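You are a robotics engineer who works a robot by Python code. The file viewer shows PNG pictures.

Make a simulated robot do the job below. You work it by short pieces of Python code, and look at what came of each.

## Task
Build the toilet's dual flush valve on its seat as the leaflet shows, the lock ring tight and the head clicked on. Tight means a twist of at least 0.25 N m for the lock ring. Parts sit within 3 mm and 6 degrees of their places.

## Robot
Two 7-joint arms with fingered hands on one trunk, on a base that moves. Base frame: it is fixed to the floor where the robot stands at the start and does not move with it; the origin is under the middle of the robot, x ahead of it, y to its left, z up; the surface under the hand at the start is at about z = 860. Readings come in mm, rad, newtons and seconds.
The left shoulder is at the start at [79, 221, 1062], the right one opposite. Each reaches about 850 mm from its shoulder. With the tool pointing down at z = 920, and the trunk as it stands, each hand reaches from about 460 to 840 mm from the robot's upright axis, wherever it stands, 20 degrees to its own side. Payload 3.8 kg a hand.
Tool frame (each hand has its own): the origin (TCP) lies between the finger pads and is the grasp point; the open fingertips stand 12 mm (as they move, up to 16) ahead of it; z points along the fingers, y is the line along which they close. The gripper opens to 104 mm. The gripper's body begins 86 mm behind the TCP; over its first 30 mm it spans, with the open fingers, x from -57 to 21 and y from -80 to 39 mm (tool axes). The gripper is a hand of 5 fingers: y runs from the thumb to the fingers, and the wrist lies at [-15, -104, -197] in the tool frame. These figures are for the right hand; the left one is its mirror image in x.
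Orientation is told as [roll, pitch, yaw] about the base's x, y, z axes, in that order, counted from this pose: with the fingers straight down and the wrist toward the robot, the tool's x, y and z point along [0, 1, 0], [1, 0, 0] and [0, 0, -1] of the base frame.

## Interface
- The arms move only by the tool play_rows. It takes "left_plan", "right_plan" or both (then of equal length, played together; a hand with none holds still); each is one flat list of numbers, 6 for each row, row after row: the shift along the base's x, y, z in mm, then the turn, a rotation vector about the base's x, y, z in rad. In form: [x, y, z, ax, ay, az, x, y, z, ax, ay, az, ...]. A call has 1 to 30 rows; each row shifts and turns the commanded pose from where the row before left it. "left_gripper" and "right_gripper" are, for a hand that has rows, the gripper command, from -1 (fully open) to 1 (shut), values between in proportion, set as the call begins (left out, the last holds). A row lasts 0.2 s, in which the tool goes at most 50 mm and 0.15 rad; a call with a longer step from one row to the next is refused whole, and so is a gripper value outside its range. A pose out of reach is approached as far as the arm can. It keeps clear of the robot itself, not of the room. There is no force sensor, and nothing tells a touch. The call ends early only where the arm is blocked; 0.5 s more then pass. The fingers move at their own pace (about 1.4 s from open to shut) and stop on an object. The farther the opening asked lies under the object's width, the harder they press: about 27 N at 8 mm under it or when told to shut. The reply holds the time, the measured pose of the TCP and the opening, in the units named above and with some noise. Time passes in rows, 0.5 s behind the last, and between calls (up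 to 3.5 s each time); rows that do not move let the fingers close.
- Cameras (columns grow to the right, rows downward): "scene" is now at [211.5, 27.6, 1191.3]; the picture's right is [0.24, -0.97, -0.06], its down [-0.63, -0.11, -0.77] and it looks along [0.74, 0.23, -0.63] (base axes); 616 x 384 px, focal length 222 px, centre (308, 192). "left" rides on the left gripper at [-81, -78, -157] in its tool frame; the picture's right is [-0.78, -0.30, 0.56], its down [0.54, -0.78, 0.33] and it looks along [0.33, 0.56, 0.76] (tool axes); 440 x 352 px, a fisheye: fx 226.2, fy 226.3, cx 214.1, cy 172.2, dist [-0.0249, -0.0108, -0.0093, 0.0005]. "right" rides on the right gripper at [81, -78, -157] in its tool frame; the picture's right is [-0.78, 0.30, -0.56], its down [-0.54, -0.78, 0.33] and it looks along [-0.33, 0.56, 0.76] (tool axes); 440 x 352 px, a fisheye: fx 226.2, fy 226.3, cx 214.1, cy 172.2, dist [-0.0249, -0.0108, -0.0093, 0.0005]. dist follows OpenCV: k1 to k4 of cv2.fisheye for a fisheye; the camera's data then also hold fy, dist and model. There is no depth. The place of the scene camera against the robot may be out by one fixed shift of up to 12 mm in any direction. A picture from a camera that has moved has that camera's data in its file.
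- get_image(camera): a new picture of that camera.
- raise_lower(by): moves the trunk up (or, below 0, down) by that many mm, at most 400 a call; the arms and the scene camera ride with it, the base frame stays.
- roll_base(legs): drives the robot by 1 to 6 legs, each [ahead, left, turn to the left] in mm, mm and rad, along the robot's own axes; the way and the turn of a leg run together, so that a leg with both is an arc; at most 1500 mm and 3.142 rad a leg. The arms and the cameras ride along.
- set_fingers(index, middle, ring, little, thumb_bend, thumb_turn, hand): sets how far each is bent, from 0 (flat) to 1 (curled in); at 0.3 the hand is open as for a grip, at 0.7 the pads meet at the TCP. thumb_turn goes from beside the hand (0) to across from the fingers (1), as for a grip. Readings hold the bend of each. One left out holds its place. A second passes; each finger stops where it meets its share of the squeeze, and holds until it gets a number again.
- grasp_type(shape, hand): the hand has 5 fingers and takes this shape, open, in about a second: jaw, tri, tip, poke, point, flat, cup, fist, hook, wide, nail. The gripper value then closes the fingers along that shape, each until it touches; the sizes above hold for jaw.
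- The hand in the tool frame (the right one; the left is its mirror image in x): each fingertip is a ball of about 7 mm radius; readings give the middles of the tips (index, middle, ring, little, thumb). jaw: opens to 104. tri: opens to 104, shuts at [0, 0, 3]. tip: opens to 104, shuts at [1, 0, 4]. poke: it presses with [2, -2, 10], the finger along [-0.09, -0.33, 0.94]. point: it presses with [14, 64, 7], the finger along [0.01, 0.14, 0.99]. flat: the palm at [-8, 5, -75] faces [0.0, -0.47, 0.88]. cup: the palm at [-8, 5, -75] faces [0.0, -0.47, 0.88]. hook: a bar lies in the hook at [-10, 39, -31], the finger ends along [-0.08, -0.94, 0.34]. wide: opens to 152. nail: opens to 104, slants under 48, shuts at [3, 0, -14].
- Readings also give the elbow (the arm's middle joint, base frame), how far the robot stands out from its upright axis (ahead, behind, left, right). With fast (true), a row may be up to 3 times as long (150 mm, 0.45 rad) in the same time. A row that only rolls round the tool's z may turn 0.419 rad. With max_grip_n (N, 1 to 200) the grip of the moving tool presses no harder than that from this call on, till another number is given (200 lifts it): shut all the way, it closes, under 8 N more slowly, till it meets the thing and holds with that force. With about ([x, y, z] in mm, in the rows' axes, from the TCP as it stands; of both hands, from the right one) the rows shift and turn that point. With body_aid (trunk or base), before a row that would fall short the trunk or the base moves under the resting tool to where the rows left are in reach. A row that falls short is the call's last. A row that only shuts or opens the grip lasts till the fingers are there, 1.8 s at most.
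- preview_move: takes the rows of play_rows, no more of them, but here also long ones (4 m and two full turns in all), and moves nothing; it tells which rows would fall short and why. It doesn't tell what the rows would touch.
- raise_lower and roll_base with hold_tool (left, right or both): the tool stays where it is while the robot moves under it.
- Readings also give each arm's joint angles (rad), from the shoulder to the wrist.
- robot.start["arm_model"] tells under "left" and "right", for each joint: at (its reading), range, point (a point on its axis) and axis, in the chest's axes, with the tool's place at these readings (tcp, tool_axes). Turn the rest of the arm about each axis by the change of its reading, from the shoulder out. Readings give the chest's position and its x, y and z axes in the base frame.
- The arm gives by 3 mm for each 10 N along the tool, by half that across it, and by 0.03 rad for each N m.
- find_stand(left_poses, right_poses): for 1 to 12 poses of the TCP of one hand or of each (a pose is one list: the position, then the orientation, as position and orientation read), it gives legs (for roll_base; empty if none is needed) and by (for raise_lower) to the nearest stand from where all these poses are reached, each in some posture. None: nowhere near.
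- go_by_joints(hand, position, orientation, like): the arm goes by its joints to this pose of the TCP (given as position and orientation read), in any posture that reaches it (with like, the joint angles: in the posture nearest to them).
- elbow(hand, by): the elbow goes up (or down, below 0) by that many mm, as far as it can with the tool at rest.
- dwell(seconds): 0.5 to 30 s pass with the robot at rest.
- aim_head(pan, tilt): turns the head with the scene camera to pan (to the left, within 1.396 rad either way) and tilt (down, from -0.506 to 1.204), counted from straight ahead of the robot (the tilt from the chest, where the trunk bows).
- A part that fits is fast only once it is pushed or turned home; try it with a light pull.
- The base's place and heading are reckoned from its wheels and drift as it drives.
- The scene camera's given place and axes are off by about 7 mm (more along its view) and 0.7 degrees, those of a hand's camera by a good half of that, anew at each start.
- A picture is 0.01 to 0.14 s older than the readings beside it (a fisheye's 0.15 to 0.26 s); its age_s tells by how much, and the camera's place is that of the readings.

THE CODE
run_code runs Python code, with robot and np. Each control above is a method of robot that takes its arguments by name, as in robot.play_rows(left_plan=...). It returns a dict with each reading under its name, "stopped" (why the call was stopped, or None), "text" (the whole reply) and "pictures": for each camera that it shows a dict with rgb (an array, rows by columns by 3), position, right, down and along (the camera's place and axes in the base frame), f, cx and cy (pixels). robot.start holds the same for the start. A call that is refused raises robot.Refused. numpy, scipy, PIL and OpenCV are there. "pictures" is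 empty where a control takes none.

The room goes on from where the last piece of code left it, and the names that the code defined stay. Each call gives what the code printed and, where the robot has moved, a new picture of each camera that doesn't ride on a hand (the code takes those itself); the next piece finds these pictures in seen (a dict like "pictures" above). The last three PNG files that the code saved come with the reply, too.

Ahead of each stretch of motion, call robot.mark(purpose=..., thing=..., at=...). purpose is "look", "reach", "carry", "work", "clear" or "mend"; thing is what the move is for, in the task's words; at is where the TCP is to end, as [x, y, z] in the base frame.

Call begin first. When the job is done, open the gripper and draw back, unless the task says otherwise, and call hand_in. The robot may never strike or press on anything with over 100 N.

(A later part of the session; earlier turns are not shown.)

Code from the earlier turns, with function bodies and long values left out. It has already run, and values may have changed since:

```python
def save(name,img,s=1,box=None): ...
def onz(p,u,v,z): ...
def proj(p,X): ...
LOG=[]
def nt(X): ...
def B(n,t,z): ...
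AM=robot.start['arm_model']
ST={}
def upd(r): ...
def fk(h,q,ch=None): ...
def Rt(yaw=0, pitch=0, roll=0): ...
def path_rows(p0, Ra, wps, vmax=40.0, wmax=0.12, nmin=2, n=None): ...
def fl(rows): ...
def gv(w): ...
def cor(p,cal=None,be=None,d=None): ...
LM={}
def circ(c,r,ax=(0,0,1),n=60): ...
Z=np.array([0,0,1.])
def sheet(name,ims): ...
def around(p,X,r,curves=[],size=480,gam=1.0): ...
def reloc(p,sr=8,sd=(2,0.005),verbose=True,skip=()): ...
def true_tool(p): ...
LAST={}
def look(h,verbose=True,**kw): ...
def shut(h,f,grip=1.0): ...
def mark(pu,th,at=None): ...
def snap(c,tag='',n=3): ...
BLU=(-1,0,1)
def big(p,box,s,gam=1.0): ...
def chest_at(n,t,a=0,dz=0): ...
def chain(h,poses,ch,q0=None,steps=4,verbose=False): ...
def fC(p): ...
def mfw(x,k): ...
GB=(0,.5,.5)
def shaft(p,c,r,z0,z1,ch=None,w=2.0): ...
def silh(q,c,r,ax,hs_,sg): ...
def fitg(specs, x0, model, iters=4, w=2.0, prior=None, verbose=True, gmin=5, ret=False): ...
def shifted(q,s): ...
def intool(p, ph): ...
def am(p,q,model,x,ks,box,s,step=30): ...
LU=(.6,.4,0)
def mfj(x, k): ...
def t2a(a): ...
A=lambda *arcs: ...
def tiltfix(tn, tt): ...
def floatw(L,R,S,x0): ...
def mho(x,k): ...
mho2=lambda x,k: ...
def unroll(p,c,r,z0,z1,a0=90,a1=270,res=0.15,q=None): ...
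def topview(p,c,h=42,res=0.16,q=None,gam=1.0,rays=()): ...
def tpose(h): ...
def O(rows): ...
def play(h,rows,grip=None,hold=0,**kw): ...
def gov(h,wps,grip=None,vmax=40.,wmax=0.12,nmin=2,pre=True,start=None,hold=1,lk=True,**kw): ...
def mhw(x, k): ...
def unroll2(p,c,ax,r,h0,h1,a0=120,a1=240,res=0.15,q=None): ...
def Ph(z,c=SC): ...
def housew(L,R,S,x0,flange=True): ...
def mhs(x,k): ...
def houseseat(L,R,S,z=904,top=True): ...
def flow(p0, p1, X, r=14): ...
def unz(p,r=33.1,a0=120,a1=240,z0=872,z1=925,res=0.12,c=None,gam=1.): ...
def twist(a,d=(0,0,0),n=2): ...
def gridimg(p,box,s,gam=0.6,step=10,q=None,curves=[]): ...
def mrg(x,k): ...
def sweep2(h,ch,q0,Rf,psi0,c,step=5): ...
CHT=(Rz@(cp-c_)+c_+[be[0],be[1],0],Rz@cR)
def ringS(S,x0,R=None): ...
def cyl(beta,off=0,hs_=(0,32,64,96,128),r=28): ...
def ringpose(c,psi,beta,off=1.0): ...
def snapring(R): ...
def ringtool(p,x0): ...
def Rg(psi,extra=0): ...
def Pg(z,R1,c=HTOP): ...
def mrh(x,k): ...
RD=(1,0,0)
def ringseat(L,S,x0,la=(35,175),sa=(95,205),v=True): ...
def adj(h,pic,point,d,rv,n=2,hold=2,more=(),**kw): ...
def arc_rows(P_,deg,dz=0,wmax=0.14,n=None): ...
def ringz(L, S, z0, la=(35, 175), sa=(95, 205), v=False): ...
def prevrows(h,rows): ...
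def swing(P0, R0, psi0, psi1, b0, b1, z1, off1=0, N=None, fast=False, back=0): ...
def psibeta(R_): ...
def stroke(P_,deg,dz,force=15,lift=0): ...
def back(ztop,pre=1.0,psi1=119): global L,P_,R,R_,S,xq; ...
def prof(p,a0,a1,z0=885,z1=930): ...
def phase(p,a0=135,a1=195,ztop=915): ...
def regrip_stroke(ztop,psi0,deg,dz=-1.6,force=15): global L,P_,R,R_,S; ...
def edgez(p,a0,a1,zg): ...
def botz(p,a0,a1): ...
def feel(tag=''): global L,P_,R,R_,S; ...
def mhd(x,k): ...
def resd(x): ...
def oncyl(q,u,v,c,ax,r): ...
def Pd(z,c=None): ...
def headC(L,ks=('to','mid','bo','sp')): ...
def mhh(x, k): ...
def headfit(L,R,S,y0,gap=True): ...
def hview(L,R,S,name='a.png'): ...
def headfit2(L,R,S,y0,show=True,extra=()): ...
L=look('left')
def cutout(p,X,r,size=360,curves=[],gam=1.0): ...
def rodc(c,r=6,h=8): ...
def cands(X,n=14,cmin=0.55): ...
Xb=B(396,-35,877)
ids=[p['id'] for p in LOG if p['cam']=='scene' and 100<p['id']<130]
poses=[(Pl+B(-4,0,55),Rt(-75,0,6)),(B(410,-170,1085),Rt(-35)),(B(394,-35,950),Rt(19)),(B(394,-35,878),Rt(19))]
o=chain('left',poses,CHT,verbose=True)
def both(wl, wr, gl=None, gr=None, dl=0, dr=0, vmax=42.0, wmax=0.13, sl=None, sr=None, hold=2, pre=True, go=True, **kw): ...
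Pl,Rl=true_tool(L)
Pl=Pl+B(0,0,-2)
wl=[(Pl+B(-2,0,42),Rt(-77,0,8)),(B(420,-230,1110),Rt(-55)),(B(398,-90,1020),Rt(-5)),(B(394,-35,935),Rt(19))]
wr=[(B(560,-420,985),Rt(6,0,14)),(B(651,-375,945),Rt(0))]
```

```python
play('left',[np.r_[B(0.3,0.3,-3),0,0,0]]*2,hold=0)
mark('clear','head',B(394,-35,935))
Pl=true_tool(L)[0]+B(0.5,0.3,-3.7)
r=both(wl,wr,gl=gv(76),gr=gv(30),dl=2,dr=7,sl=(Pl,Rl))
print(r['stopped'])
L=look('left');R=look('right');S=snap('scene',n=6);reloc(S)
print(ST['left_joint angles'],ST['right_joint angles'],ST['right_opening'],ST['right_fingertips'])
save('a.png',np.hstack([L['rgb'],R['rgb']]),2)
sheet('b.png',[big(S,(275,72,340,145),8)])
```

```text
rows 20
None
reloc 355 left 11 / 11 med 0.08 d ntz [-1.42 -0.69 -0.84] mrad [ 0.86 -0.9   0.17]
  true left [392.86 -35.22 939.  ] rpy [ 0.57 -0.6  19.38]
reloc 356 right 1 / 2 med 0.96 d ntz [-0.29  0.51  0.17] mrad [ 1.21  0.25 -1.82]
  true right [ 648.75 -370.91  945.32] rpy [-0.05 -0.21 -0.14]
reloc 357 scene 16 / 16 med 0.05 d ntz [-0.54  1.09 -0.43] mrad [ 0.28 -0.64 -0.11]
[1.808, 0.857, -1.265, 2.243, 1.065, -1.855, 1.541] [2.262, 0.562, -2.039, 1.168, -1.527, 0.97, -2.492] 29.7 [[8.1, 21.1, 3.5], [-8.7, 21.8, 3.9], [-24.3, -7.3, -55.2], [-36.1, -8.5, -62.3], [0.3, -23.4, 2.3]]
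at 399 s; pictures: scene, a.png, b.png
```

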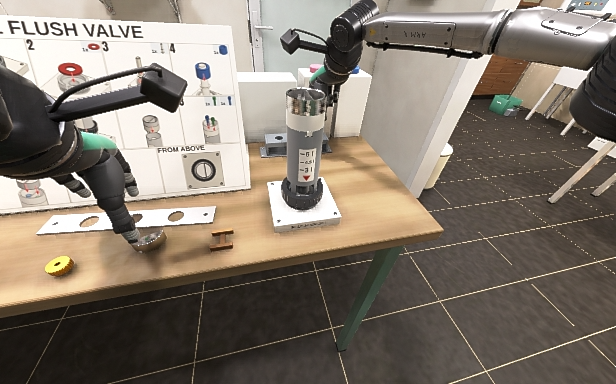

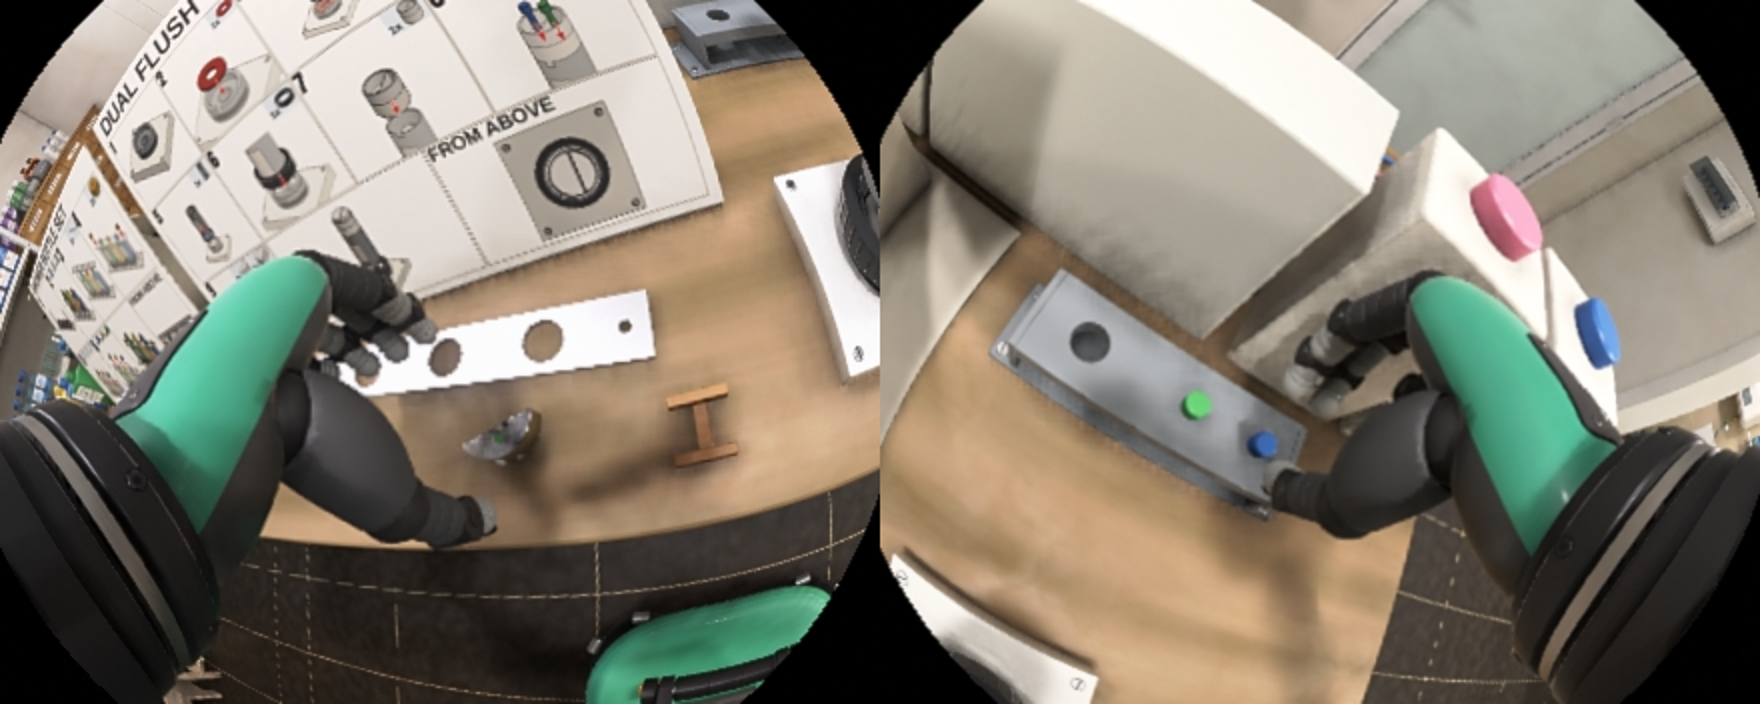

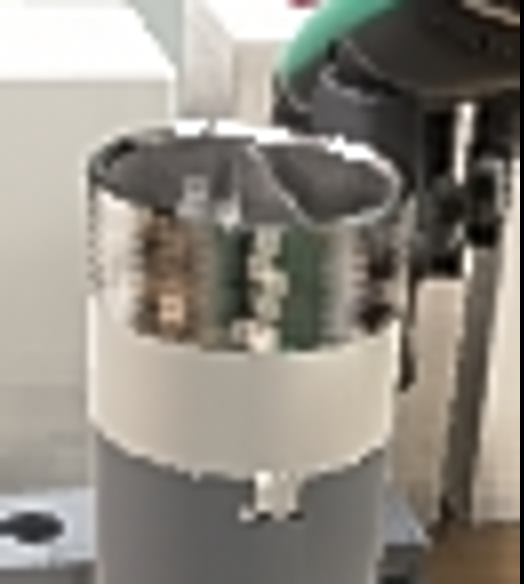

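```python
print(BLU,LU,GB,RD)
R=snap('right',n=8);R['d']=None;LAST['right']=R
print(nt(true_tool(R)[0]))
G=B(653.7,-334.9,907);Bl=B(652,-375,907)
sheet('a.png',[cutout(R,G-4*Z,16,600,rodc(G,6.5,8.5)),cutout(R,Bl-4*Z,16,600,rodc(Bl,6.5,8.5))])
print(nt(LM['rk1']['X']),nt(LM['rk2']['X']),nt(LM['pink']['X']),nt(LM['bluec']['X']))
```

```text
(-1, 0, 1) (0.6, 0.4, 0) (0, 0.5, 0.5) (1, 0, 0)
[ 649.26 -371.47  945.28]
[ 632.88 -230.14  864.67] [ 672.44 -232.67  863.  ] [ 742.14 -387.23 1045.62] [ 740.93 -480.37 1046.97]
at 399 s; pictures: a.png
```

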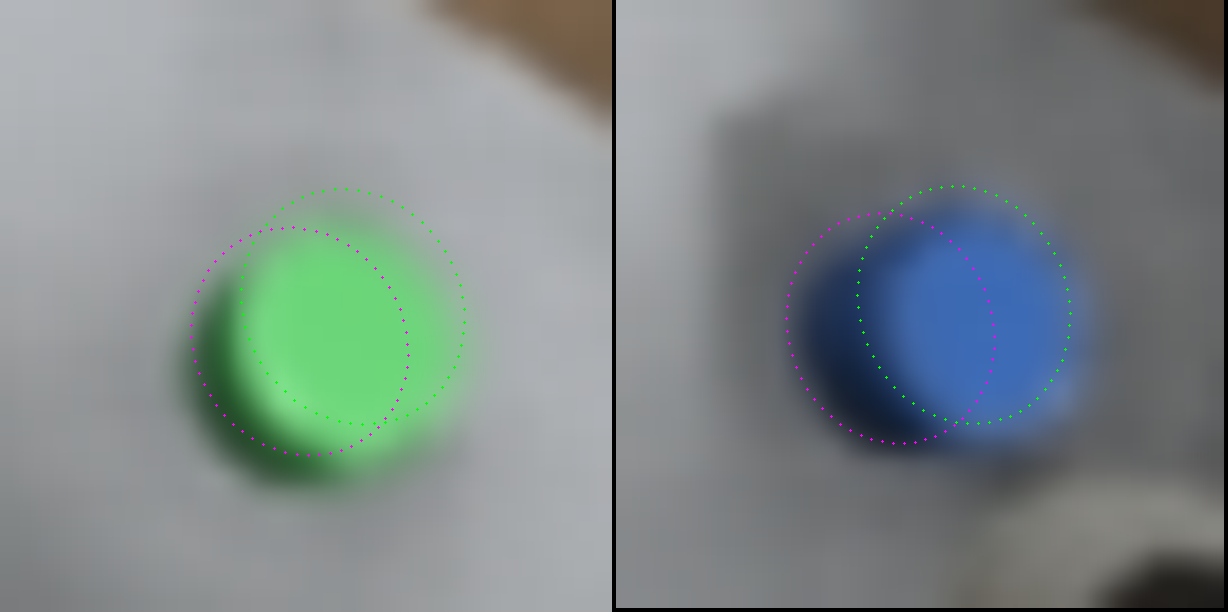

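```python
Hh=B(655,-266,898)
sheet('a.png',[cutout(p,Hh,18,330,[circ(Hh,8,Z)]) for p in (R,L,LOG[357],LOG[353],LOG[256])])
def mrod(x,k):
    c={'g':x[0:2],'b':x[2:4],'h':x[7:9]}[k[0]]
    if k[0]=='h': return B(*c,x[5]),x[9],Z
    return B(*c,x[4] if k[1]=='t' else x[5]),x[6],Z
GR=(-1,1,0)
sp=[(R,'gt',dict(arc=(100,260),sign=-1,ch=(0,1,0))),(R,'gt',dict(arc=(-90,70),sign=-1,ch=(-1,1,0))),(R,'gb',dict(arc=(90,230),sign=1,ch=(1,0,0))),
    (R,'bt',dict(arc=(70,210),sign=-1,ch=(0,0,1))),(R,'bt',dict(arc=(-100,30),sign=-1,ch=BLU)),(R,'bb',dict(arc=(70,210),sign=1,ch=(1,0,0)))]
xr=fitg(sp,[652.3,-335.6,651.8,-376.5,907,898.5,6.5,655,-266,8],mrod,prior=lambda x:[(x[5]-898.5)*5,x[7]-655,x[8]+266,x[9]-8])
sheet('b.png',[cutout(R,B(*xr[i:i+2],903),16,600,rodc(B(*xr[i:i+2],xr[4]),xr[6],xr[4]-xr[5])) for i in (0,2)])
```

```text
fit [ 651.44 -335.26  651.14 -375.92  907.78  898.5     6.18  655.   -266.      8.  ] r:gt(32,-0.19,0.24) r:gt(32,-0.12,0.12) r:gb(28,+0.13,0.13) r:bt(28,+0.25,0.25) r:bt(26,+0.12,0.12) r:bb(28,-0.12,0.19)
at 399 s; pictures: a.png, b.png
```

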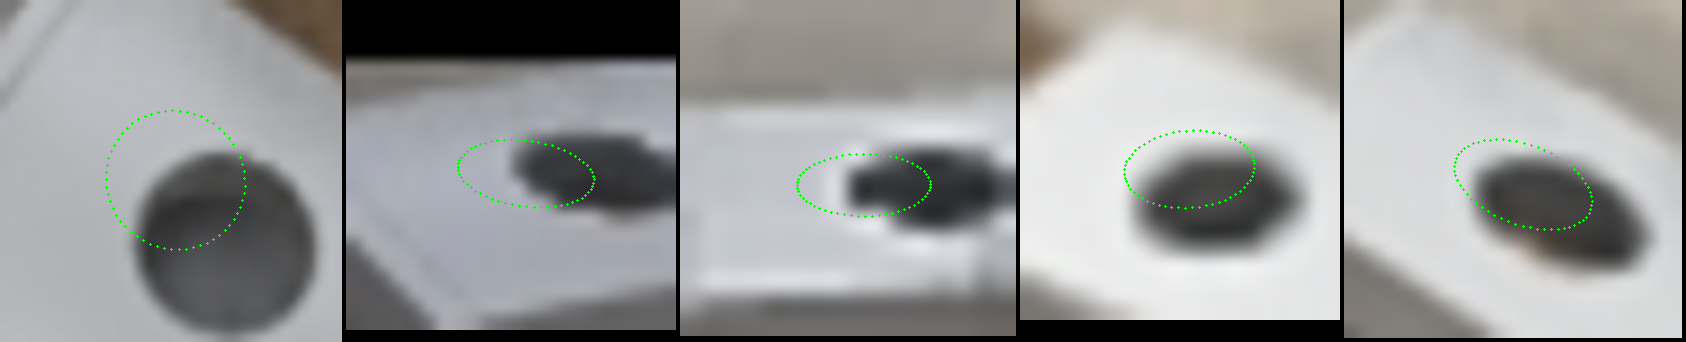

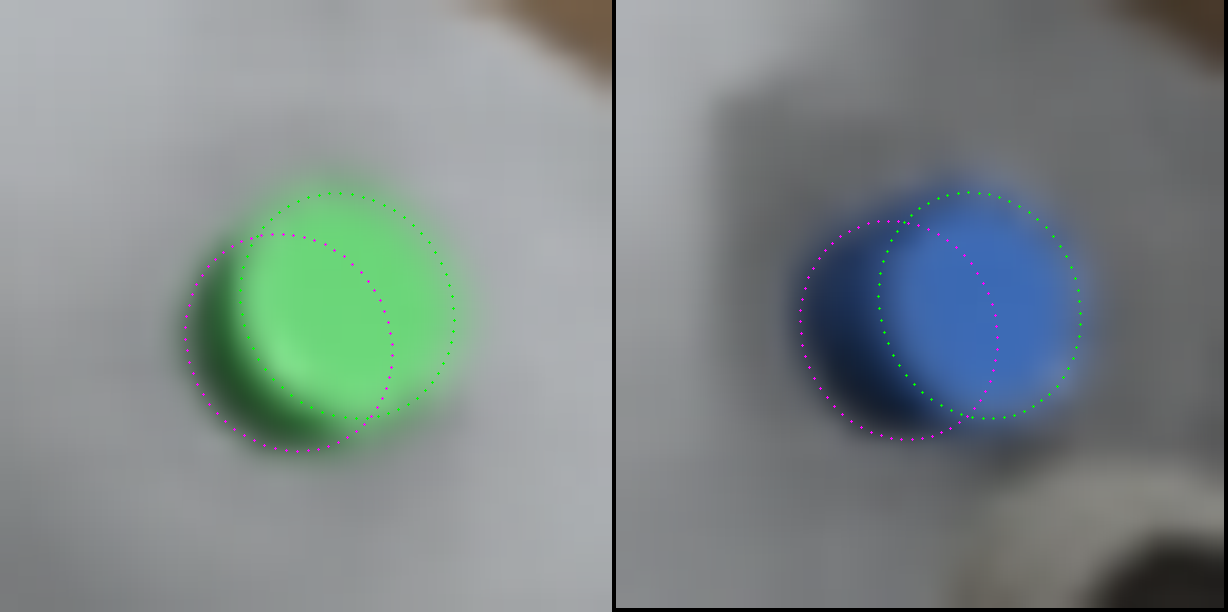

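```python
sp=[(p,'h',dict(sign=1,w=3)) for p in (R,LOG[357],LOG[353],LOG[350],LOG[48])]
xh=fitg(sp[:4],[0,0,0,0,0,898.5,0,654.5,-275,10],mrod,prior=lambda x:np.r_[x[:5],x[6]])
sheet('a.png',[cutout(p,B(*xh[7:9],xh[5]),18,330,[circ(B(*xh[7:9],xh[5]),xh[9],Z)]) for p in (R,L,LOG[357],LOG[353],LOG[350])])
# fingertips in the picture, as a check of the hand-eye calibration
P_,R_=true_tool(R);T=np.array(ST['right_fingertips'])
q=cor(R)
sheet('b.png',[around(R,P_,45,[circ(P_+R_@t,7,P_+R_@t-q['position']) for t in T[[0,1,4]]],size=800)])
```

```text
fit [   0.      0.      0.      0.      0.    899.09    0.    651.43 -274.48   10.18] r:h(72,-0.13,0.27) s:h(72,+0.00,0.13) r:h(72,+0.12,0.24) r:h(72,+0.00,0.24)
at 399 s; pictures: a.png, b.png
```

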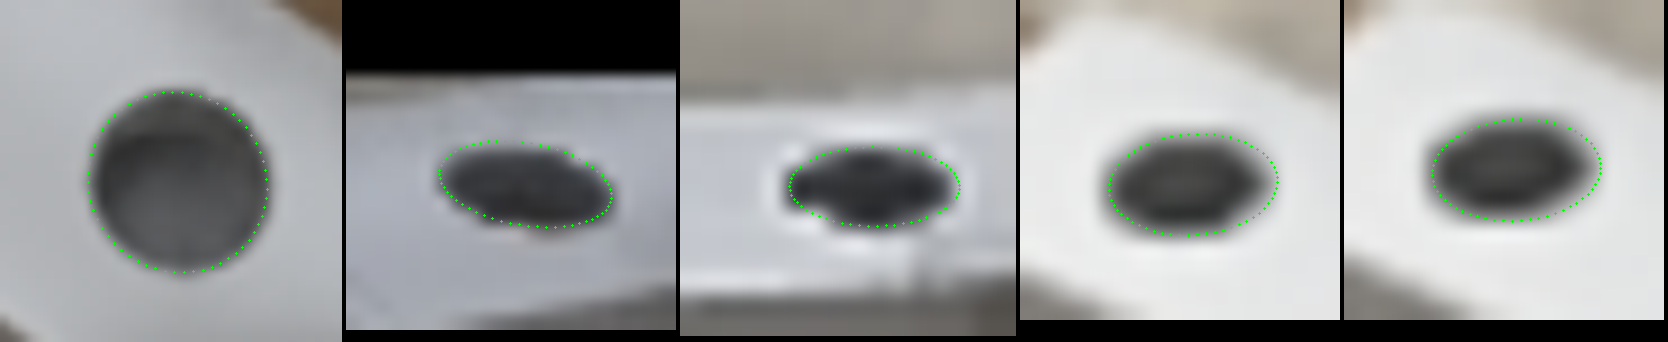

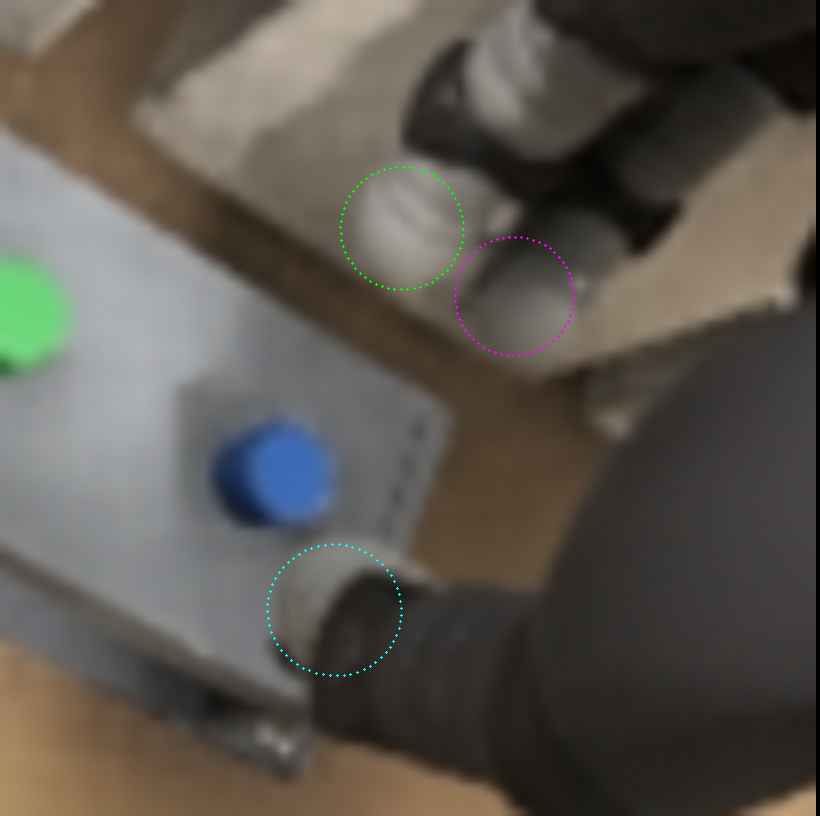

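```python
RROD=Rt(0,-3,0)
BLUE=B(650.9,-375.7,908.3);GREEN=B(651.3,-335.1,908.3)
tgt=BLUE+B(-0.9,0.3,3.2)
mark('reach','blue push rod',tgt)
gov('right',(tgt,RROD),vmax=16,hold=2,lk=False,start=true_tool(R))
R=snap('right',n=8);R['d']=None;LAST['right']=R
P_,R_=true_tool(R);print(nt(P_),nt(P_-tgt))
def rodsfit(R,x0):
    sp=[(R,'gt',dict(arc=(100,260),sign=-1,ch=(0,1,0),w=3)),(R,'gt',dict(arc=(-90,70),sign=-1,ch=(-1,1,0),w=3)),(R,'gb',dict(arc=(90,230),sign=1,ch=(1,0,0),w=3)),
    (R,'bt',dict(arc=(70,170),sign=-1,ch=(0,0,1),w=3)),(R,'bt',dict(arc=(-100,30),sign=-1,ch=BLU,w=3)),(R,'bb',dict(arc=(70,170),sign=1,ch=(1,0,0),w=3)),(R,'h',dict(sign=1,w=3))]
    return fitg(sp,x0,mrod,prior=lambda x:[(x[4]-x[5]-9.3)*5,(x[6]-6.2)*5,(np.hypot(x[2]-x[7],x[3]-x[8])-101.2)*5])
xr=rodsfit(R,[651.3,-335.1,650.9,-375.7,908.3,899,6.2,651.4,-274.5,10.2])
print('blue in tool',R_.T@(B(*xr[2:5])-P_))
T=np.array(ST['right_fingertips']);q=cor(R)
sheet('b.png',[around(R,P_,45,[circ(P_+R_@t,7,P_+R_@t-q['position']) for t in T[[0,1,4]]]+rodc(B(*xr[2:5]),6.2,9.3),size=800)])
```

```text
right open 30.5 q [2.243, 0.606, -2.08, 1.265, -1.646, 0.862, -2.377] t 400.4
[ 649.53 -373.52  917.62] [-0.47  1.88  6.12]
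 fit [ 650.91 -335.45  650.75 -376.06  908.    898.93    6.29  651.03 -274.85   10.28] r:gt(32,+0.07,0.24) r:gt(32,-0.01,0.01) r:gb(28,+0.01,0.12) r:bt(20,-0.17,0.18) r:bt(26,-0.00,0.06) r:bb(20,+0.12,0.13) r:h(72,+0.00,0.12)
blue in tool [-2.49  0.57  9.69]
at 400 s; pictures: scene, b.png
```

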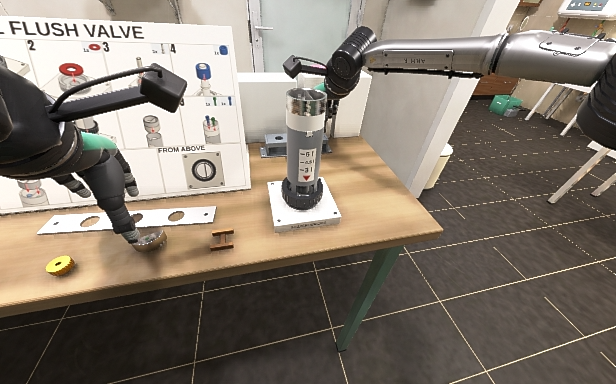

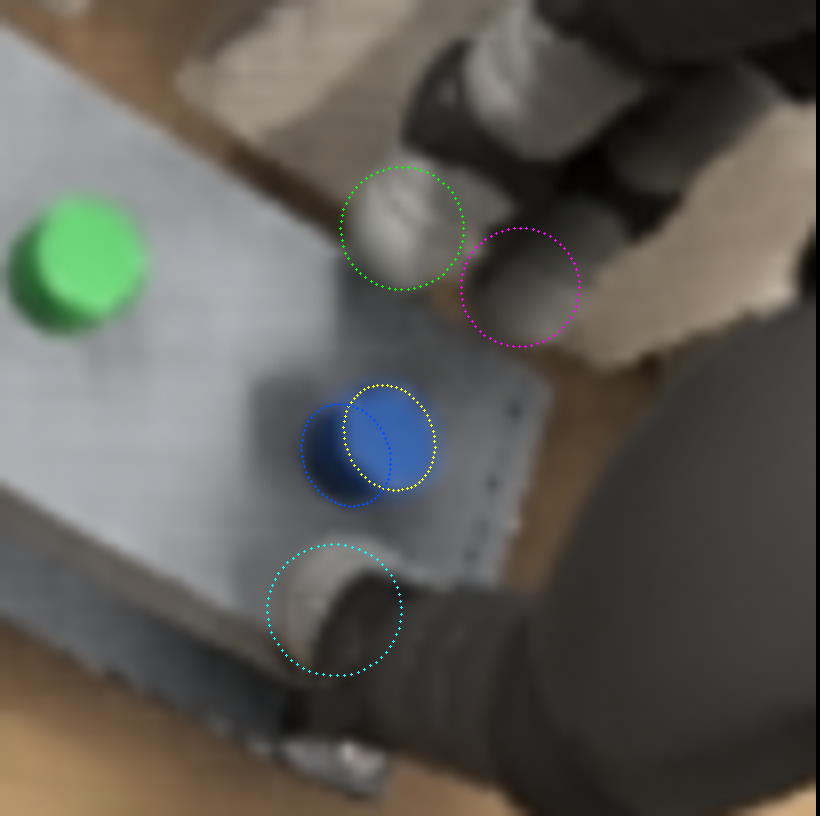

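```python
for i in (356,358,359):
    rd=LOG[i]['rd'];print(i,rd['clock'],nt(np.array(rd['right_position'])),rd['right_orientation'],rd['right_joint angles'],[ (k,v) for k,v in rd.items() if 'chest' in k and 'axis' not in k][:1])
S=snap('scene',n=6);reloc(S)
save('a.png',R['rgb'],2.5)
sheet('b.png',[big(S,(260,10,420,170),6)])
print(robot.preview_move(right_plan=[0,0,0,0,0,0])['text'])
```

```text
356 399.0 [ 669.17 -390.96  944.2 ] [-0.002, -0.003, 0.292] [2.262, 0.562, -2.039, 1.168, -1.527, 0.97, -2.492] [('chest position', [41.5, -171.7, 1061.2])]
358 399.0 [ 669.17 -390.96  944.2 ] [-0.002, -0.003, 0.292] [2.262, 0.562, -2.039, 1.168, -1.527, 0.97, -2.492] [('chest position', [41.5, -171.7, 1061.2])]
359 400.4 [ 670.53 -391.94  916.2 ] [-0.006, -0.068, 0.293] [2.243, 0.606, -2.08, 1.265, -1.646, 0.862, -2.377] [('chest position', [41.1, -170.2, 1060.7])]
reloc 360 scene 16 / 16 med 0.04 d ntz [-0.9   1.39 -0.7 ] mrad [ 0.04 -1.38 -1.01]
every row is in reach
right fingertips at the last pose, as now bent (base frame): [[780.0, -149.0, 909.0], [787.0, -164.0, 910.0], [760.0, -189.0, 967.0], [762.0, -200.0, 974.0], [740.0, -169.0, 908.0]]
at 400 s; pictures: scene, a.png, b.png
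```

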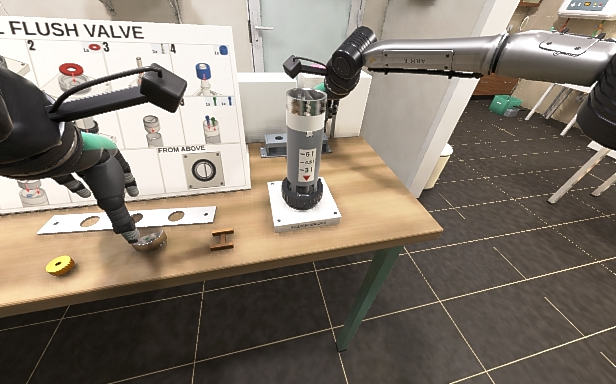

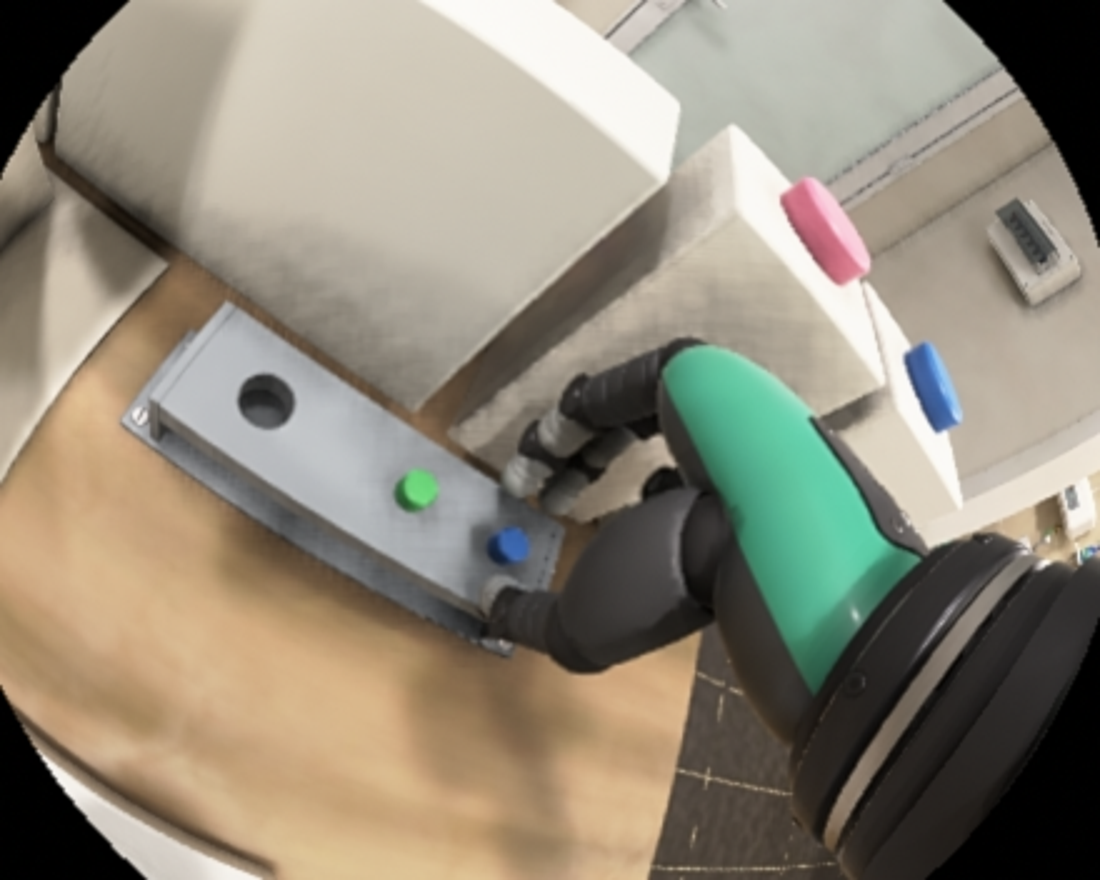

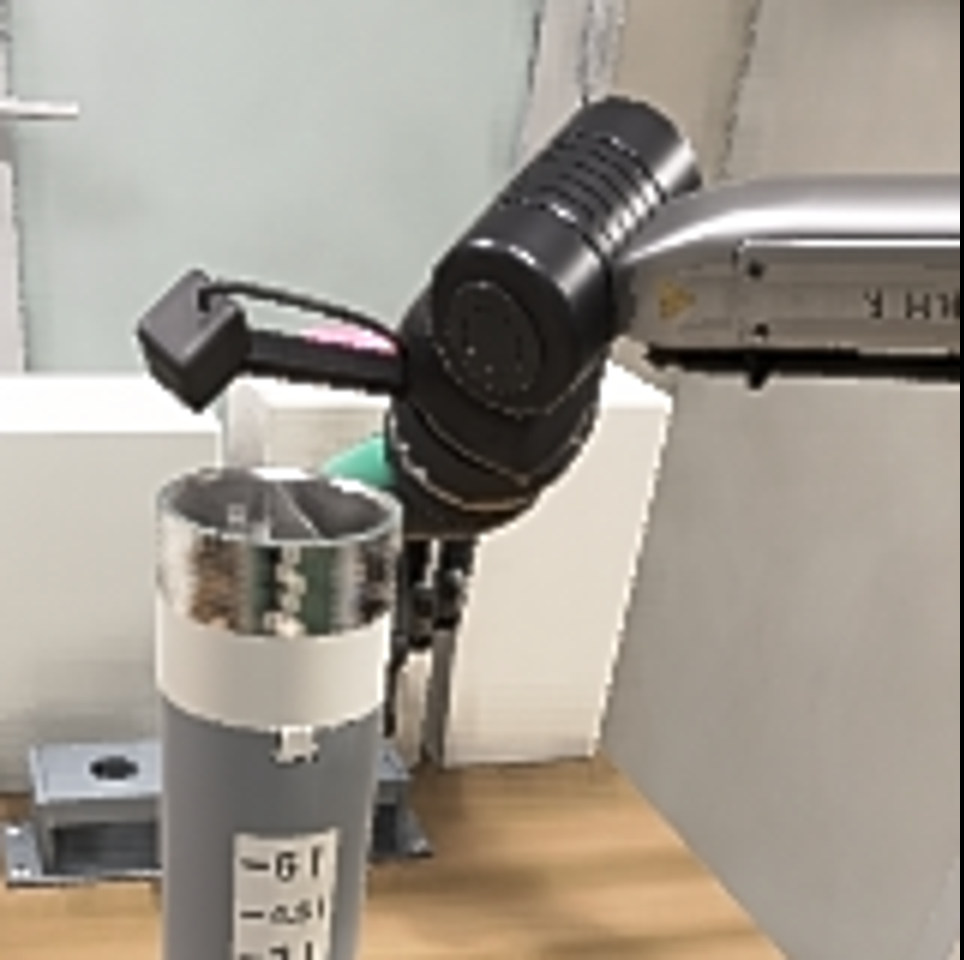

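```python
print(ST['right_fingertips'],nt(onz(cor(R),(179.5,174),860)) if True else '')
play('right',[np.r_[B(0.2,-1.1,-3),0,0,0]]*2,hold=2)
R=snap('right',n=8);R['d']=None;LAST['right']=R
P_,R_=true_tool(R);print(nt(P_),ST['right_orientation'],ST['right_fingertips'])
xr=rodsfit(R,xr)
print('blue in tool',R_.T@(B(*xr[2:5])-P_))
T=np.array(ST['right_fingertips']);q=cor(R)
sheet('b.png',[around(R,P_,45,[circ(P_+R_@t,7,P_+R_@t-q['position']) for t in T[[0,1,4]]]+rodc(B(*xr[2:5]),6.2,9.3),size=800)])
```

```text
Traceback (most recent call last):
  File "code235", line 2, in <module>
    print(ST['right_fingertips'],nt(onz(cor(R),(179.5,174),860)) if True else '')
                                    ~~~^^^^^^^^^^^^^^^^^^^^^^^^
TypeError: onz() missing 1 required positional argument: 'z'
at 400 s; pictures: none, as the robot has not moved
```

```python
print(ST['right_fingertips'],nt(onz(cor(R),179.5,174,860)))
play('right',[np.r_[B(0.2,-1.1,-3),0,0,0]]*2,hold=2)
R=snap('right',n=8);R['d']=None;LAST['right']=R
P_,R_=true_tool(R);print(nt(P_),ST['right_orientation'],ST['right_fingertips'])
xr=rodsfit(R,xr)
print('blue in tool',R_.T@(B(*xr[2:5])-P_))
T=np.array(ST['right_fingertips']);q=cor(R)
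sheet('b.png',[around(R,P_,45,[circ(P_+R_@t,7,P_+R_@t-q['position']) for t in T[[0,1,4]]]+rodc(B(*xr[2:5]),6.2,9.3),size=800)])
```

```text
[[8.1, 21.1, 3.5], [-9.1, 23.3, 4.0], [-24.3, -7.3, -55.2], [-36.1, -8.5, -62.3], [0.3, -23.4, 2.3]] [ 708.08 -350.59  860.  ]
[ 650.5  -374.    913.24] [-0.005, -0.063, 0.295] [[8.1, 21.1, 3.5], [-8.9, 23.2, 4.9], [-24.3, -7.3, -55.2], [-36.1, -8.5, -62.3], [0.3, -23.4, 2.3]]
 fit [ 651.56 -335.1   651.49 -375.72  907.43  898.31    6.34  651.65 -274.51   10.32] r:gt(32,-0.00,0.25) r:gt(32,-0.00,0.12) r:gb(28,+0.00,0.13) r:bt(20,-0.00,0.12) r:bt(26,+0.01,0.12) r:bb(20,+0.06,0.12) r:h(72,-0.00,0.12)
blue in tool [-1.69  0.61  5.87]
at 401 s; pictures: scene, b.png
```

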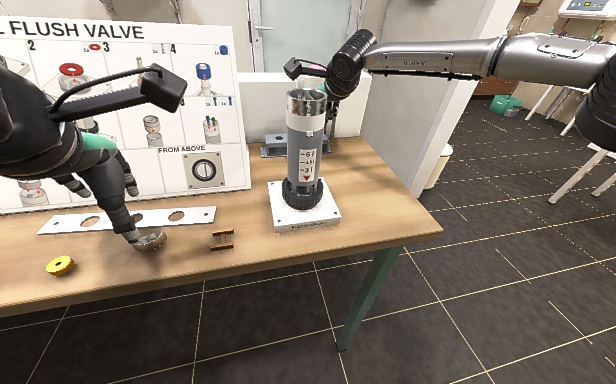

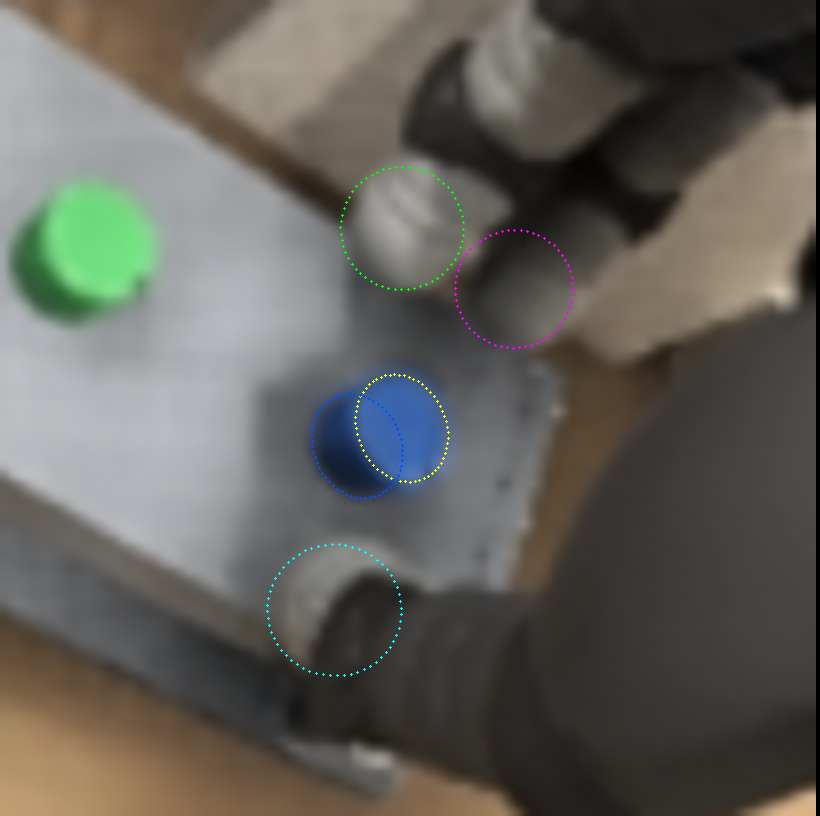

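```python
S=snap('scene',n=6);reloc(S)
ps=[LOG[358],LOG[359],R]
Xp=B(742.14,-387.23,1045.62)
sheet('a.png',[around(p,Xp,60,[circ(Xp,20,Z),circ(B(708,-350.6,1036),1,Z)],size=540) for p in ps])
sheet('b.png',[around(p,B(700,-385,945),75,[circ(B(708,-350.6,z),1,Z) for z in (860,900,940,980)]+[circ(B(708,-430,z),1,Z) for z in (860,900,940,980)],size=540,gam=0.6) for p in ps])
sheet('c.png',[big(p,(280,55,380,150),5) for p in (LOG[354],LOG[357],LOG[360],S)])
print(ST['right_bend'],LOG[358]['rd']['right_bend'],LOG[359]['rd']['right_bend'])
```

```text
reloc 362 scene 16 / 16 med 0.05 d ntz [-0.75  1.37 -0.26] mrad [-0.08 -0.55 -0.81]
[0.59, 0.57, 0.95, 0.96, 0.58, 1.0] [0.59, 0.59, 0.95, 0.96, 0.58, 1.0] [0.59, 0.57, 0.95, 0.96, 0.58, 1.0]
at 401 s; pictures: a.png, b.png
```

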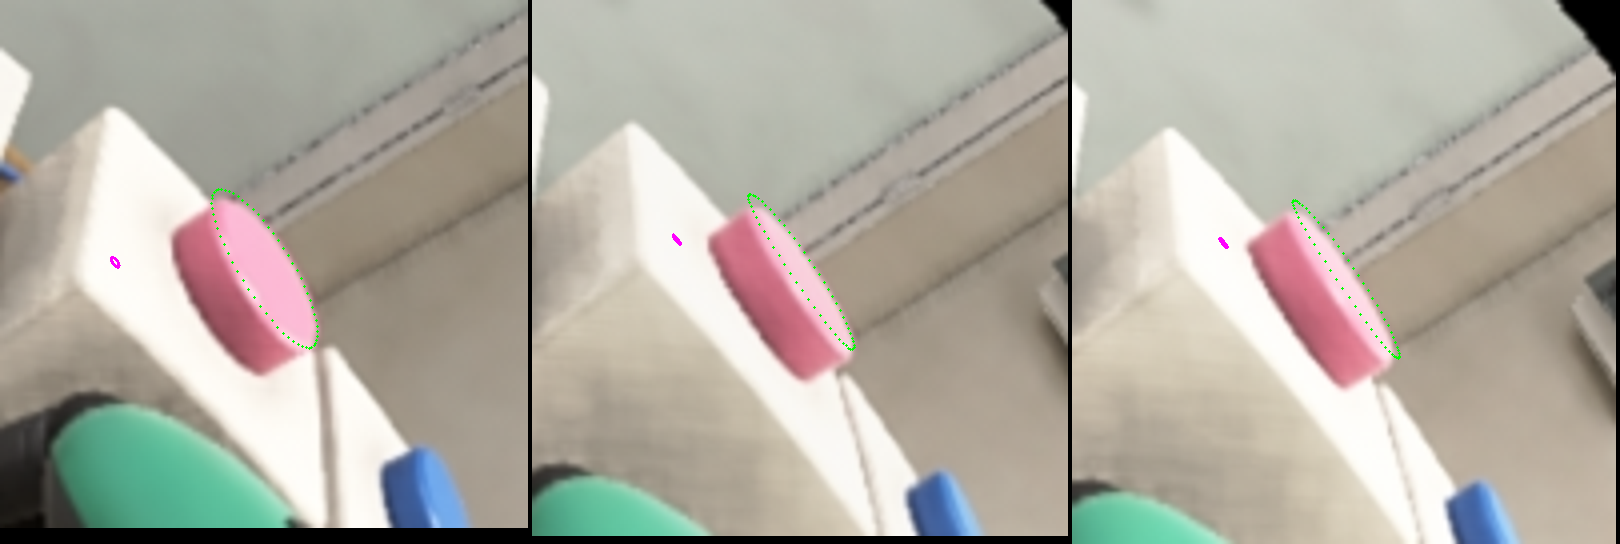

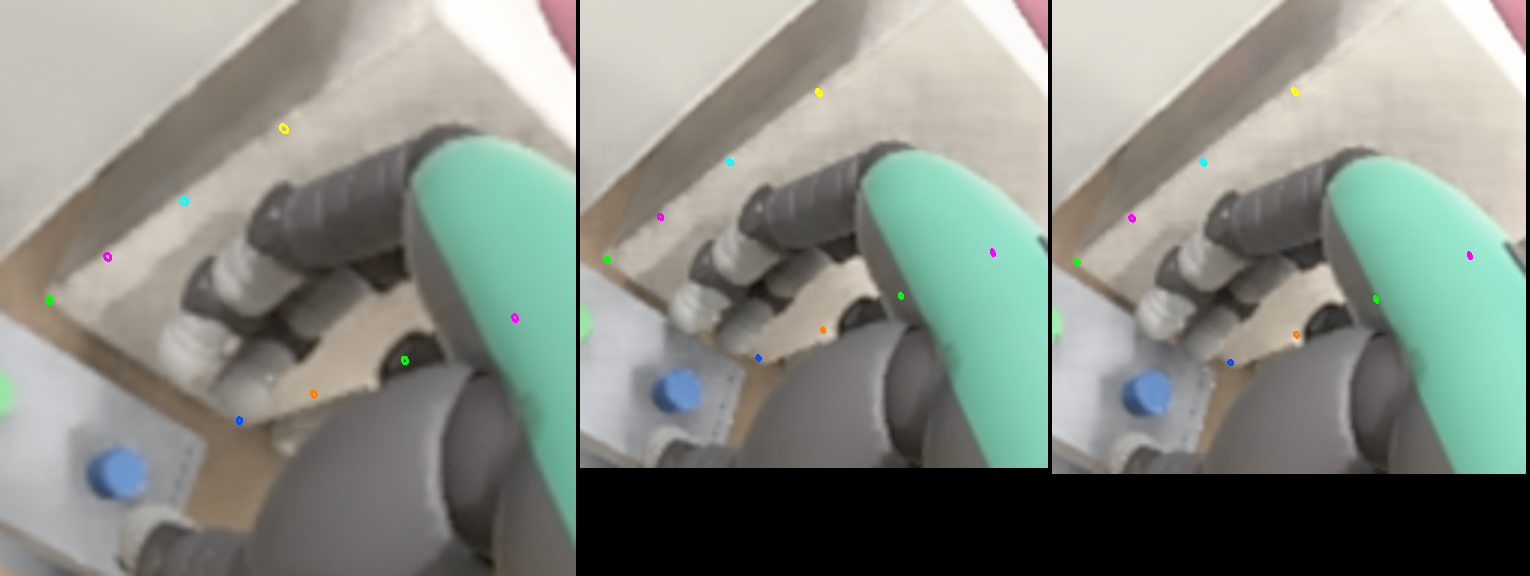

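```python
play('right',[np.r_[B(-0.3,-0.5,0.5),0,0,0]]*2,grip=gv(19),hold=2)
R=snap('right',n=8);R['d']=None;LAST['right']=R
P_,R_=true_tool(R);print(nt(P_),ST['right_orientation'],ST['right_fingertips'],ST['right_bend'],ST['right_opening'])
xr=rodsfit(R,xr)
print('blue in tool',R_.T@(B(*xr[2:5])-P_))
T=np.array(ST['right_fingertips']);q=cor(R)
sheet('b.png',[around(R,P_,45,[circ(P_+R_@t,7,P_+R_@t-q['position']) for t in T[[0,1,4]]]+rodc(B(*xr[2:5]),6.2,9.3),size=800)])
```

```text
[ 652.94 -377.33  912.53] [-0.001, -0.051, 0.294] [[9.6, 17.3, 3.9], [-8.3, 16.2, 4.7], [-24.3, -7.3, -55.2], [-36.1, -8.5, -62.3], [-0.1, -17.3, 1.9]] [0.63, 0.63, 0.95, 0.96, 0.63, 1.0] 18.8
 fit [ 650.78 -334.92  651.87 -376.14  908.44  899.11    6.16  651.22 -274.94   10.21] r:gt(32,-0.12,0.24) r:gt(32,-0.12,0.12) r:gb(28,+0.00,0.12) r:bt(20,+0.36,0.36) r:bt(26,+0.02,0.11) r:bb(20,-0.14,0.14) r:h(72,+0.00,0.11)
blue in tool [ 1.2  -1.27  4.03]
at 403 s; pictures: scene, b.png
```

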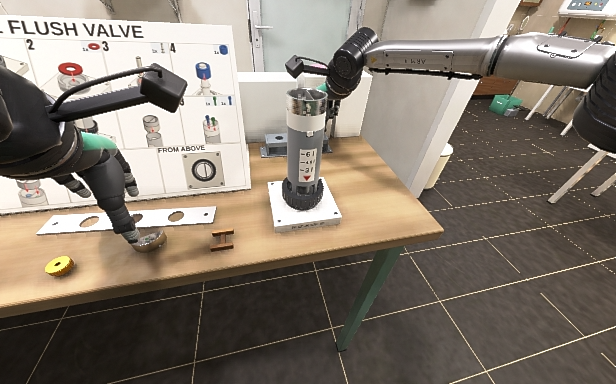

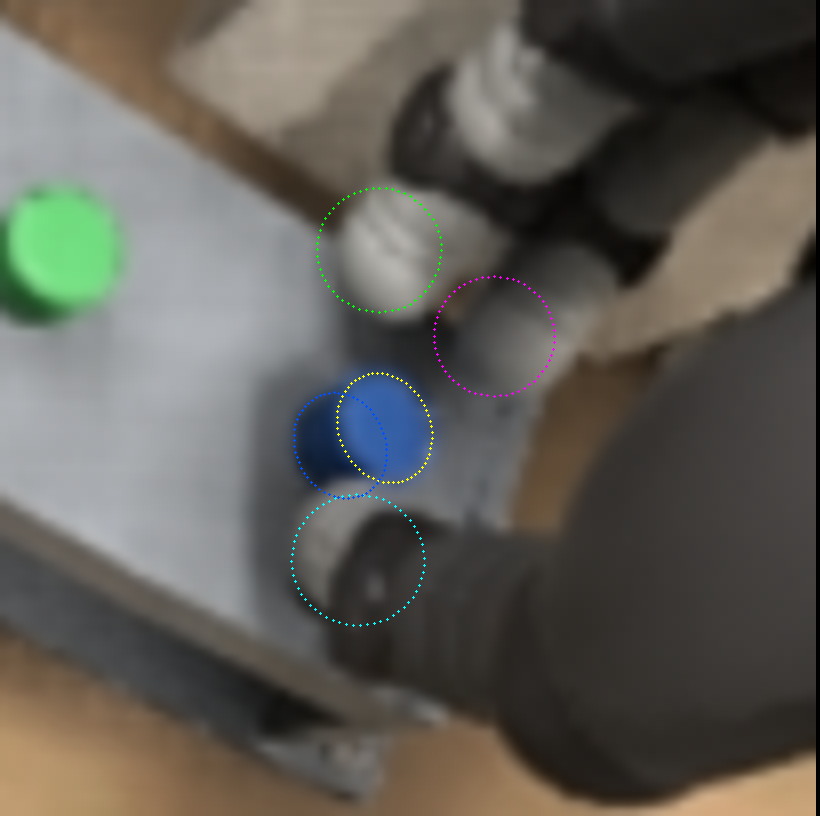

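```python
rv=-np.radians(3.5)*B(0,1,0)
adj('right',R,P_+B(10,0,-8),B(-1.4,0.8,2.5),rv,n=2,hold=1)
shut('right',8)
play('right',[np.zeros(6)])
R=snap('right',n=8);R['d']=None;LAST['right']=R
P_,R_=true_tool(R);print(nt(P_),ST['right_orientation'],ST['right_fingertips'],ST['right_bend'],ST['right_opening'])
T=np.array(ST['right_fingertips']);q=cor(R)
sheet('b.png',[around(R,P_,45,[circ(P_+R_@t,7,P_+R_@t-q['position']) for t in T[[0,1,4]]]+rodc(B(*xr[2:5]),6.2,9.3),size=800)])
```

```text
open 6.2 [[10.4, 10.7, 3.3], [-8.5, 3.0, 1.6], [-24.5, -7.3, -59.4], [-35.4, -8.8, -65.1], [-1.1, -10.4, 1.5]] [0.67, 0.72, 0.98, 0.99, 0.67, 1.0]
[ 649.99 -376.91  913.28] [0.001, -0.113, 0.296] [[9.5, 11.1, 4.0], [-9.2, 3.0, 2.2], [-25.5, -6.6, -63.2], [-36.1, -6.3, -67.7], [-1.1, -10.4, 1.5]] [0.66, 0.72, 1.0, 1.0, 0.67, 1.0] 5.5
at 406 s; pictures: scene, b.png
```

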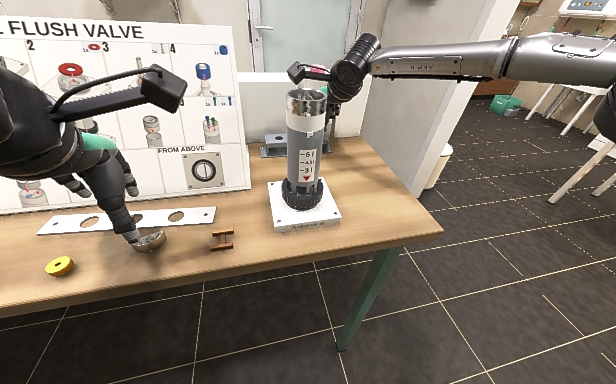

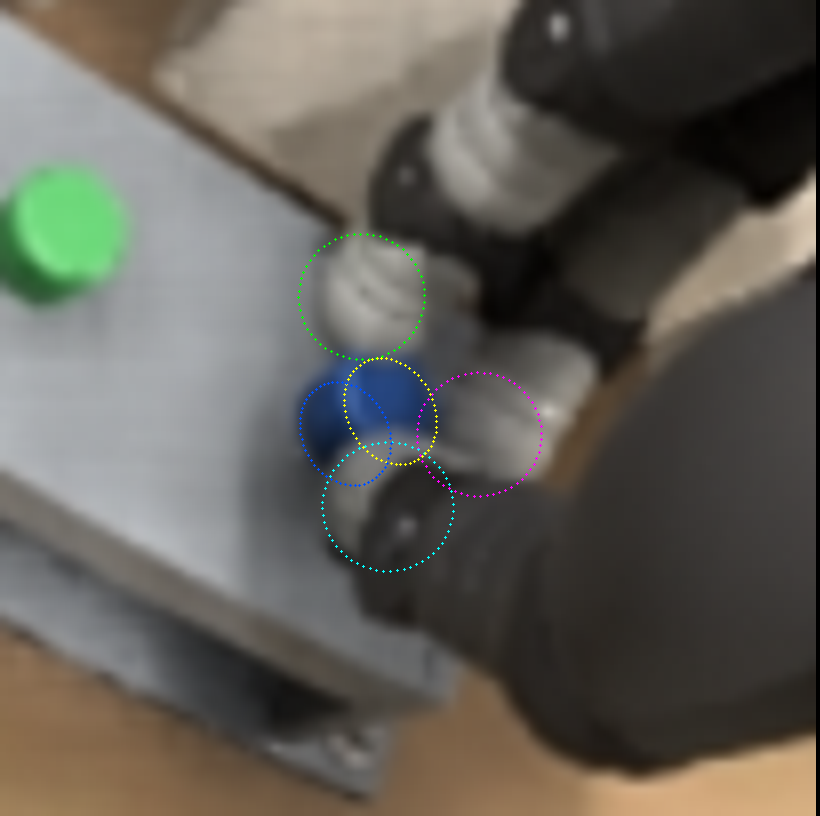

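```python
LM['blue']['gone']=True
mark('carry','blue push rod',B(441,-277,1085))
R0_=R
play('right',[np.r_[B(0,0,z),0,0,0] for z in (5,6,6)],hold=2)
R=snap('right',n=8);R['d']=None;LAST['right']=R
P_,R_=true_tool(R);print(nt(P_),ST['right_orientation'],ST['right_fingertips'],ST['right_bend'],ST['right_opening'])
u,v=proj(cor(R),P_)[0];BOXR=(int(u)-45,int(v)-30,int(u)+25,int(v)+40)
sheet('b.png',[big(R0_,BOXR,10,0.7),big(R,BOXR,10,0.7)])
```

```text
[ 649.89 -378.61  925.31] [0.001, -0.109, 0.293] [[9.3, 2.8, 3.9], [-7.2, 3.6, 4.0], [-25.1, -7.1, -56.7], [-36.1, -7.9, -61.2], [0.2, -5.1, 2.2]] [0.71, 0.71, 0.96, 0.97, 0.7, 1.0] 0.0
at 408 s; pictures: scene, b.png
```

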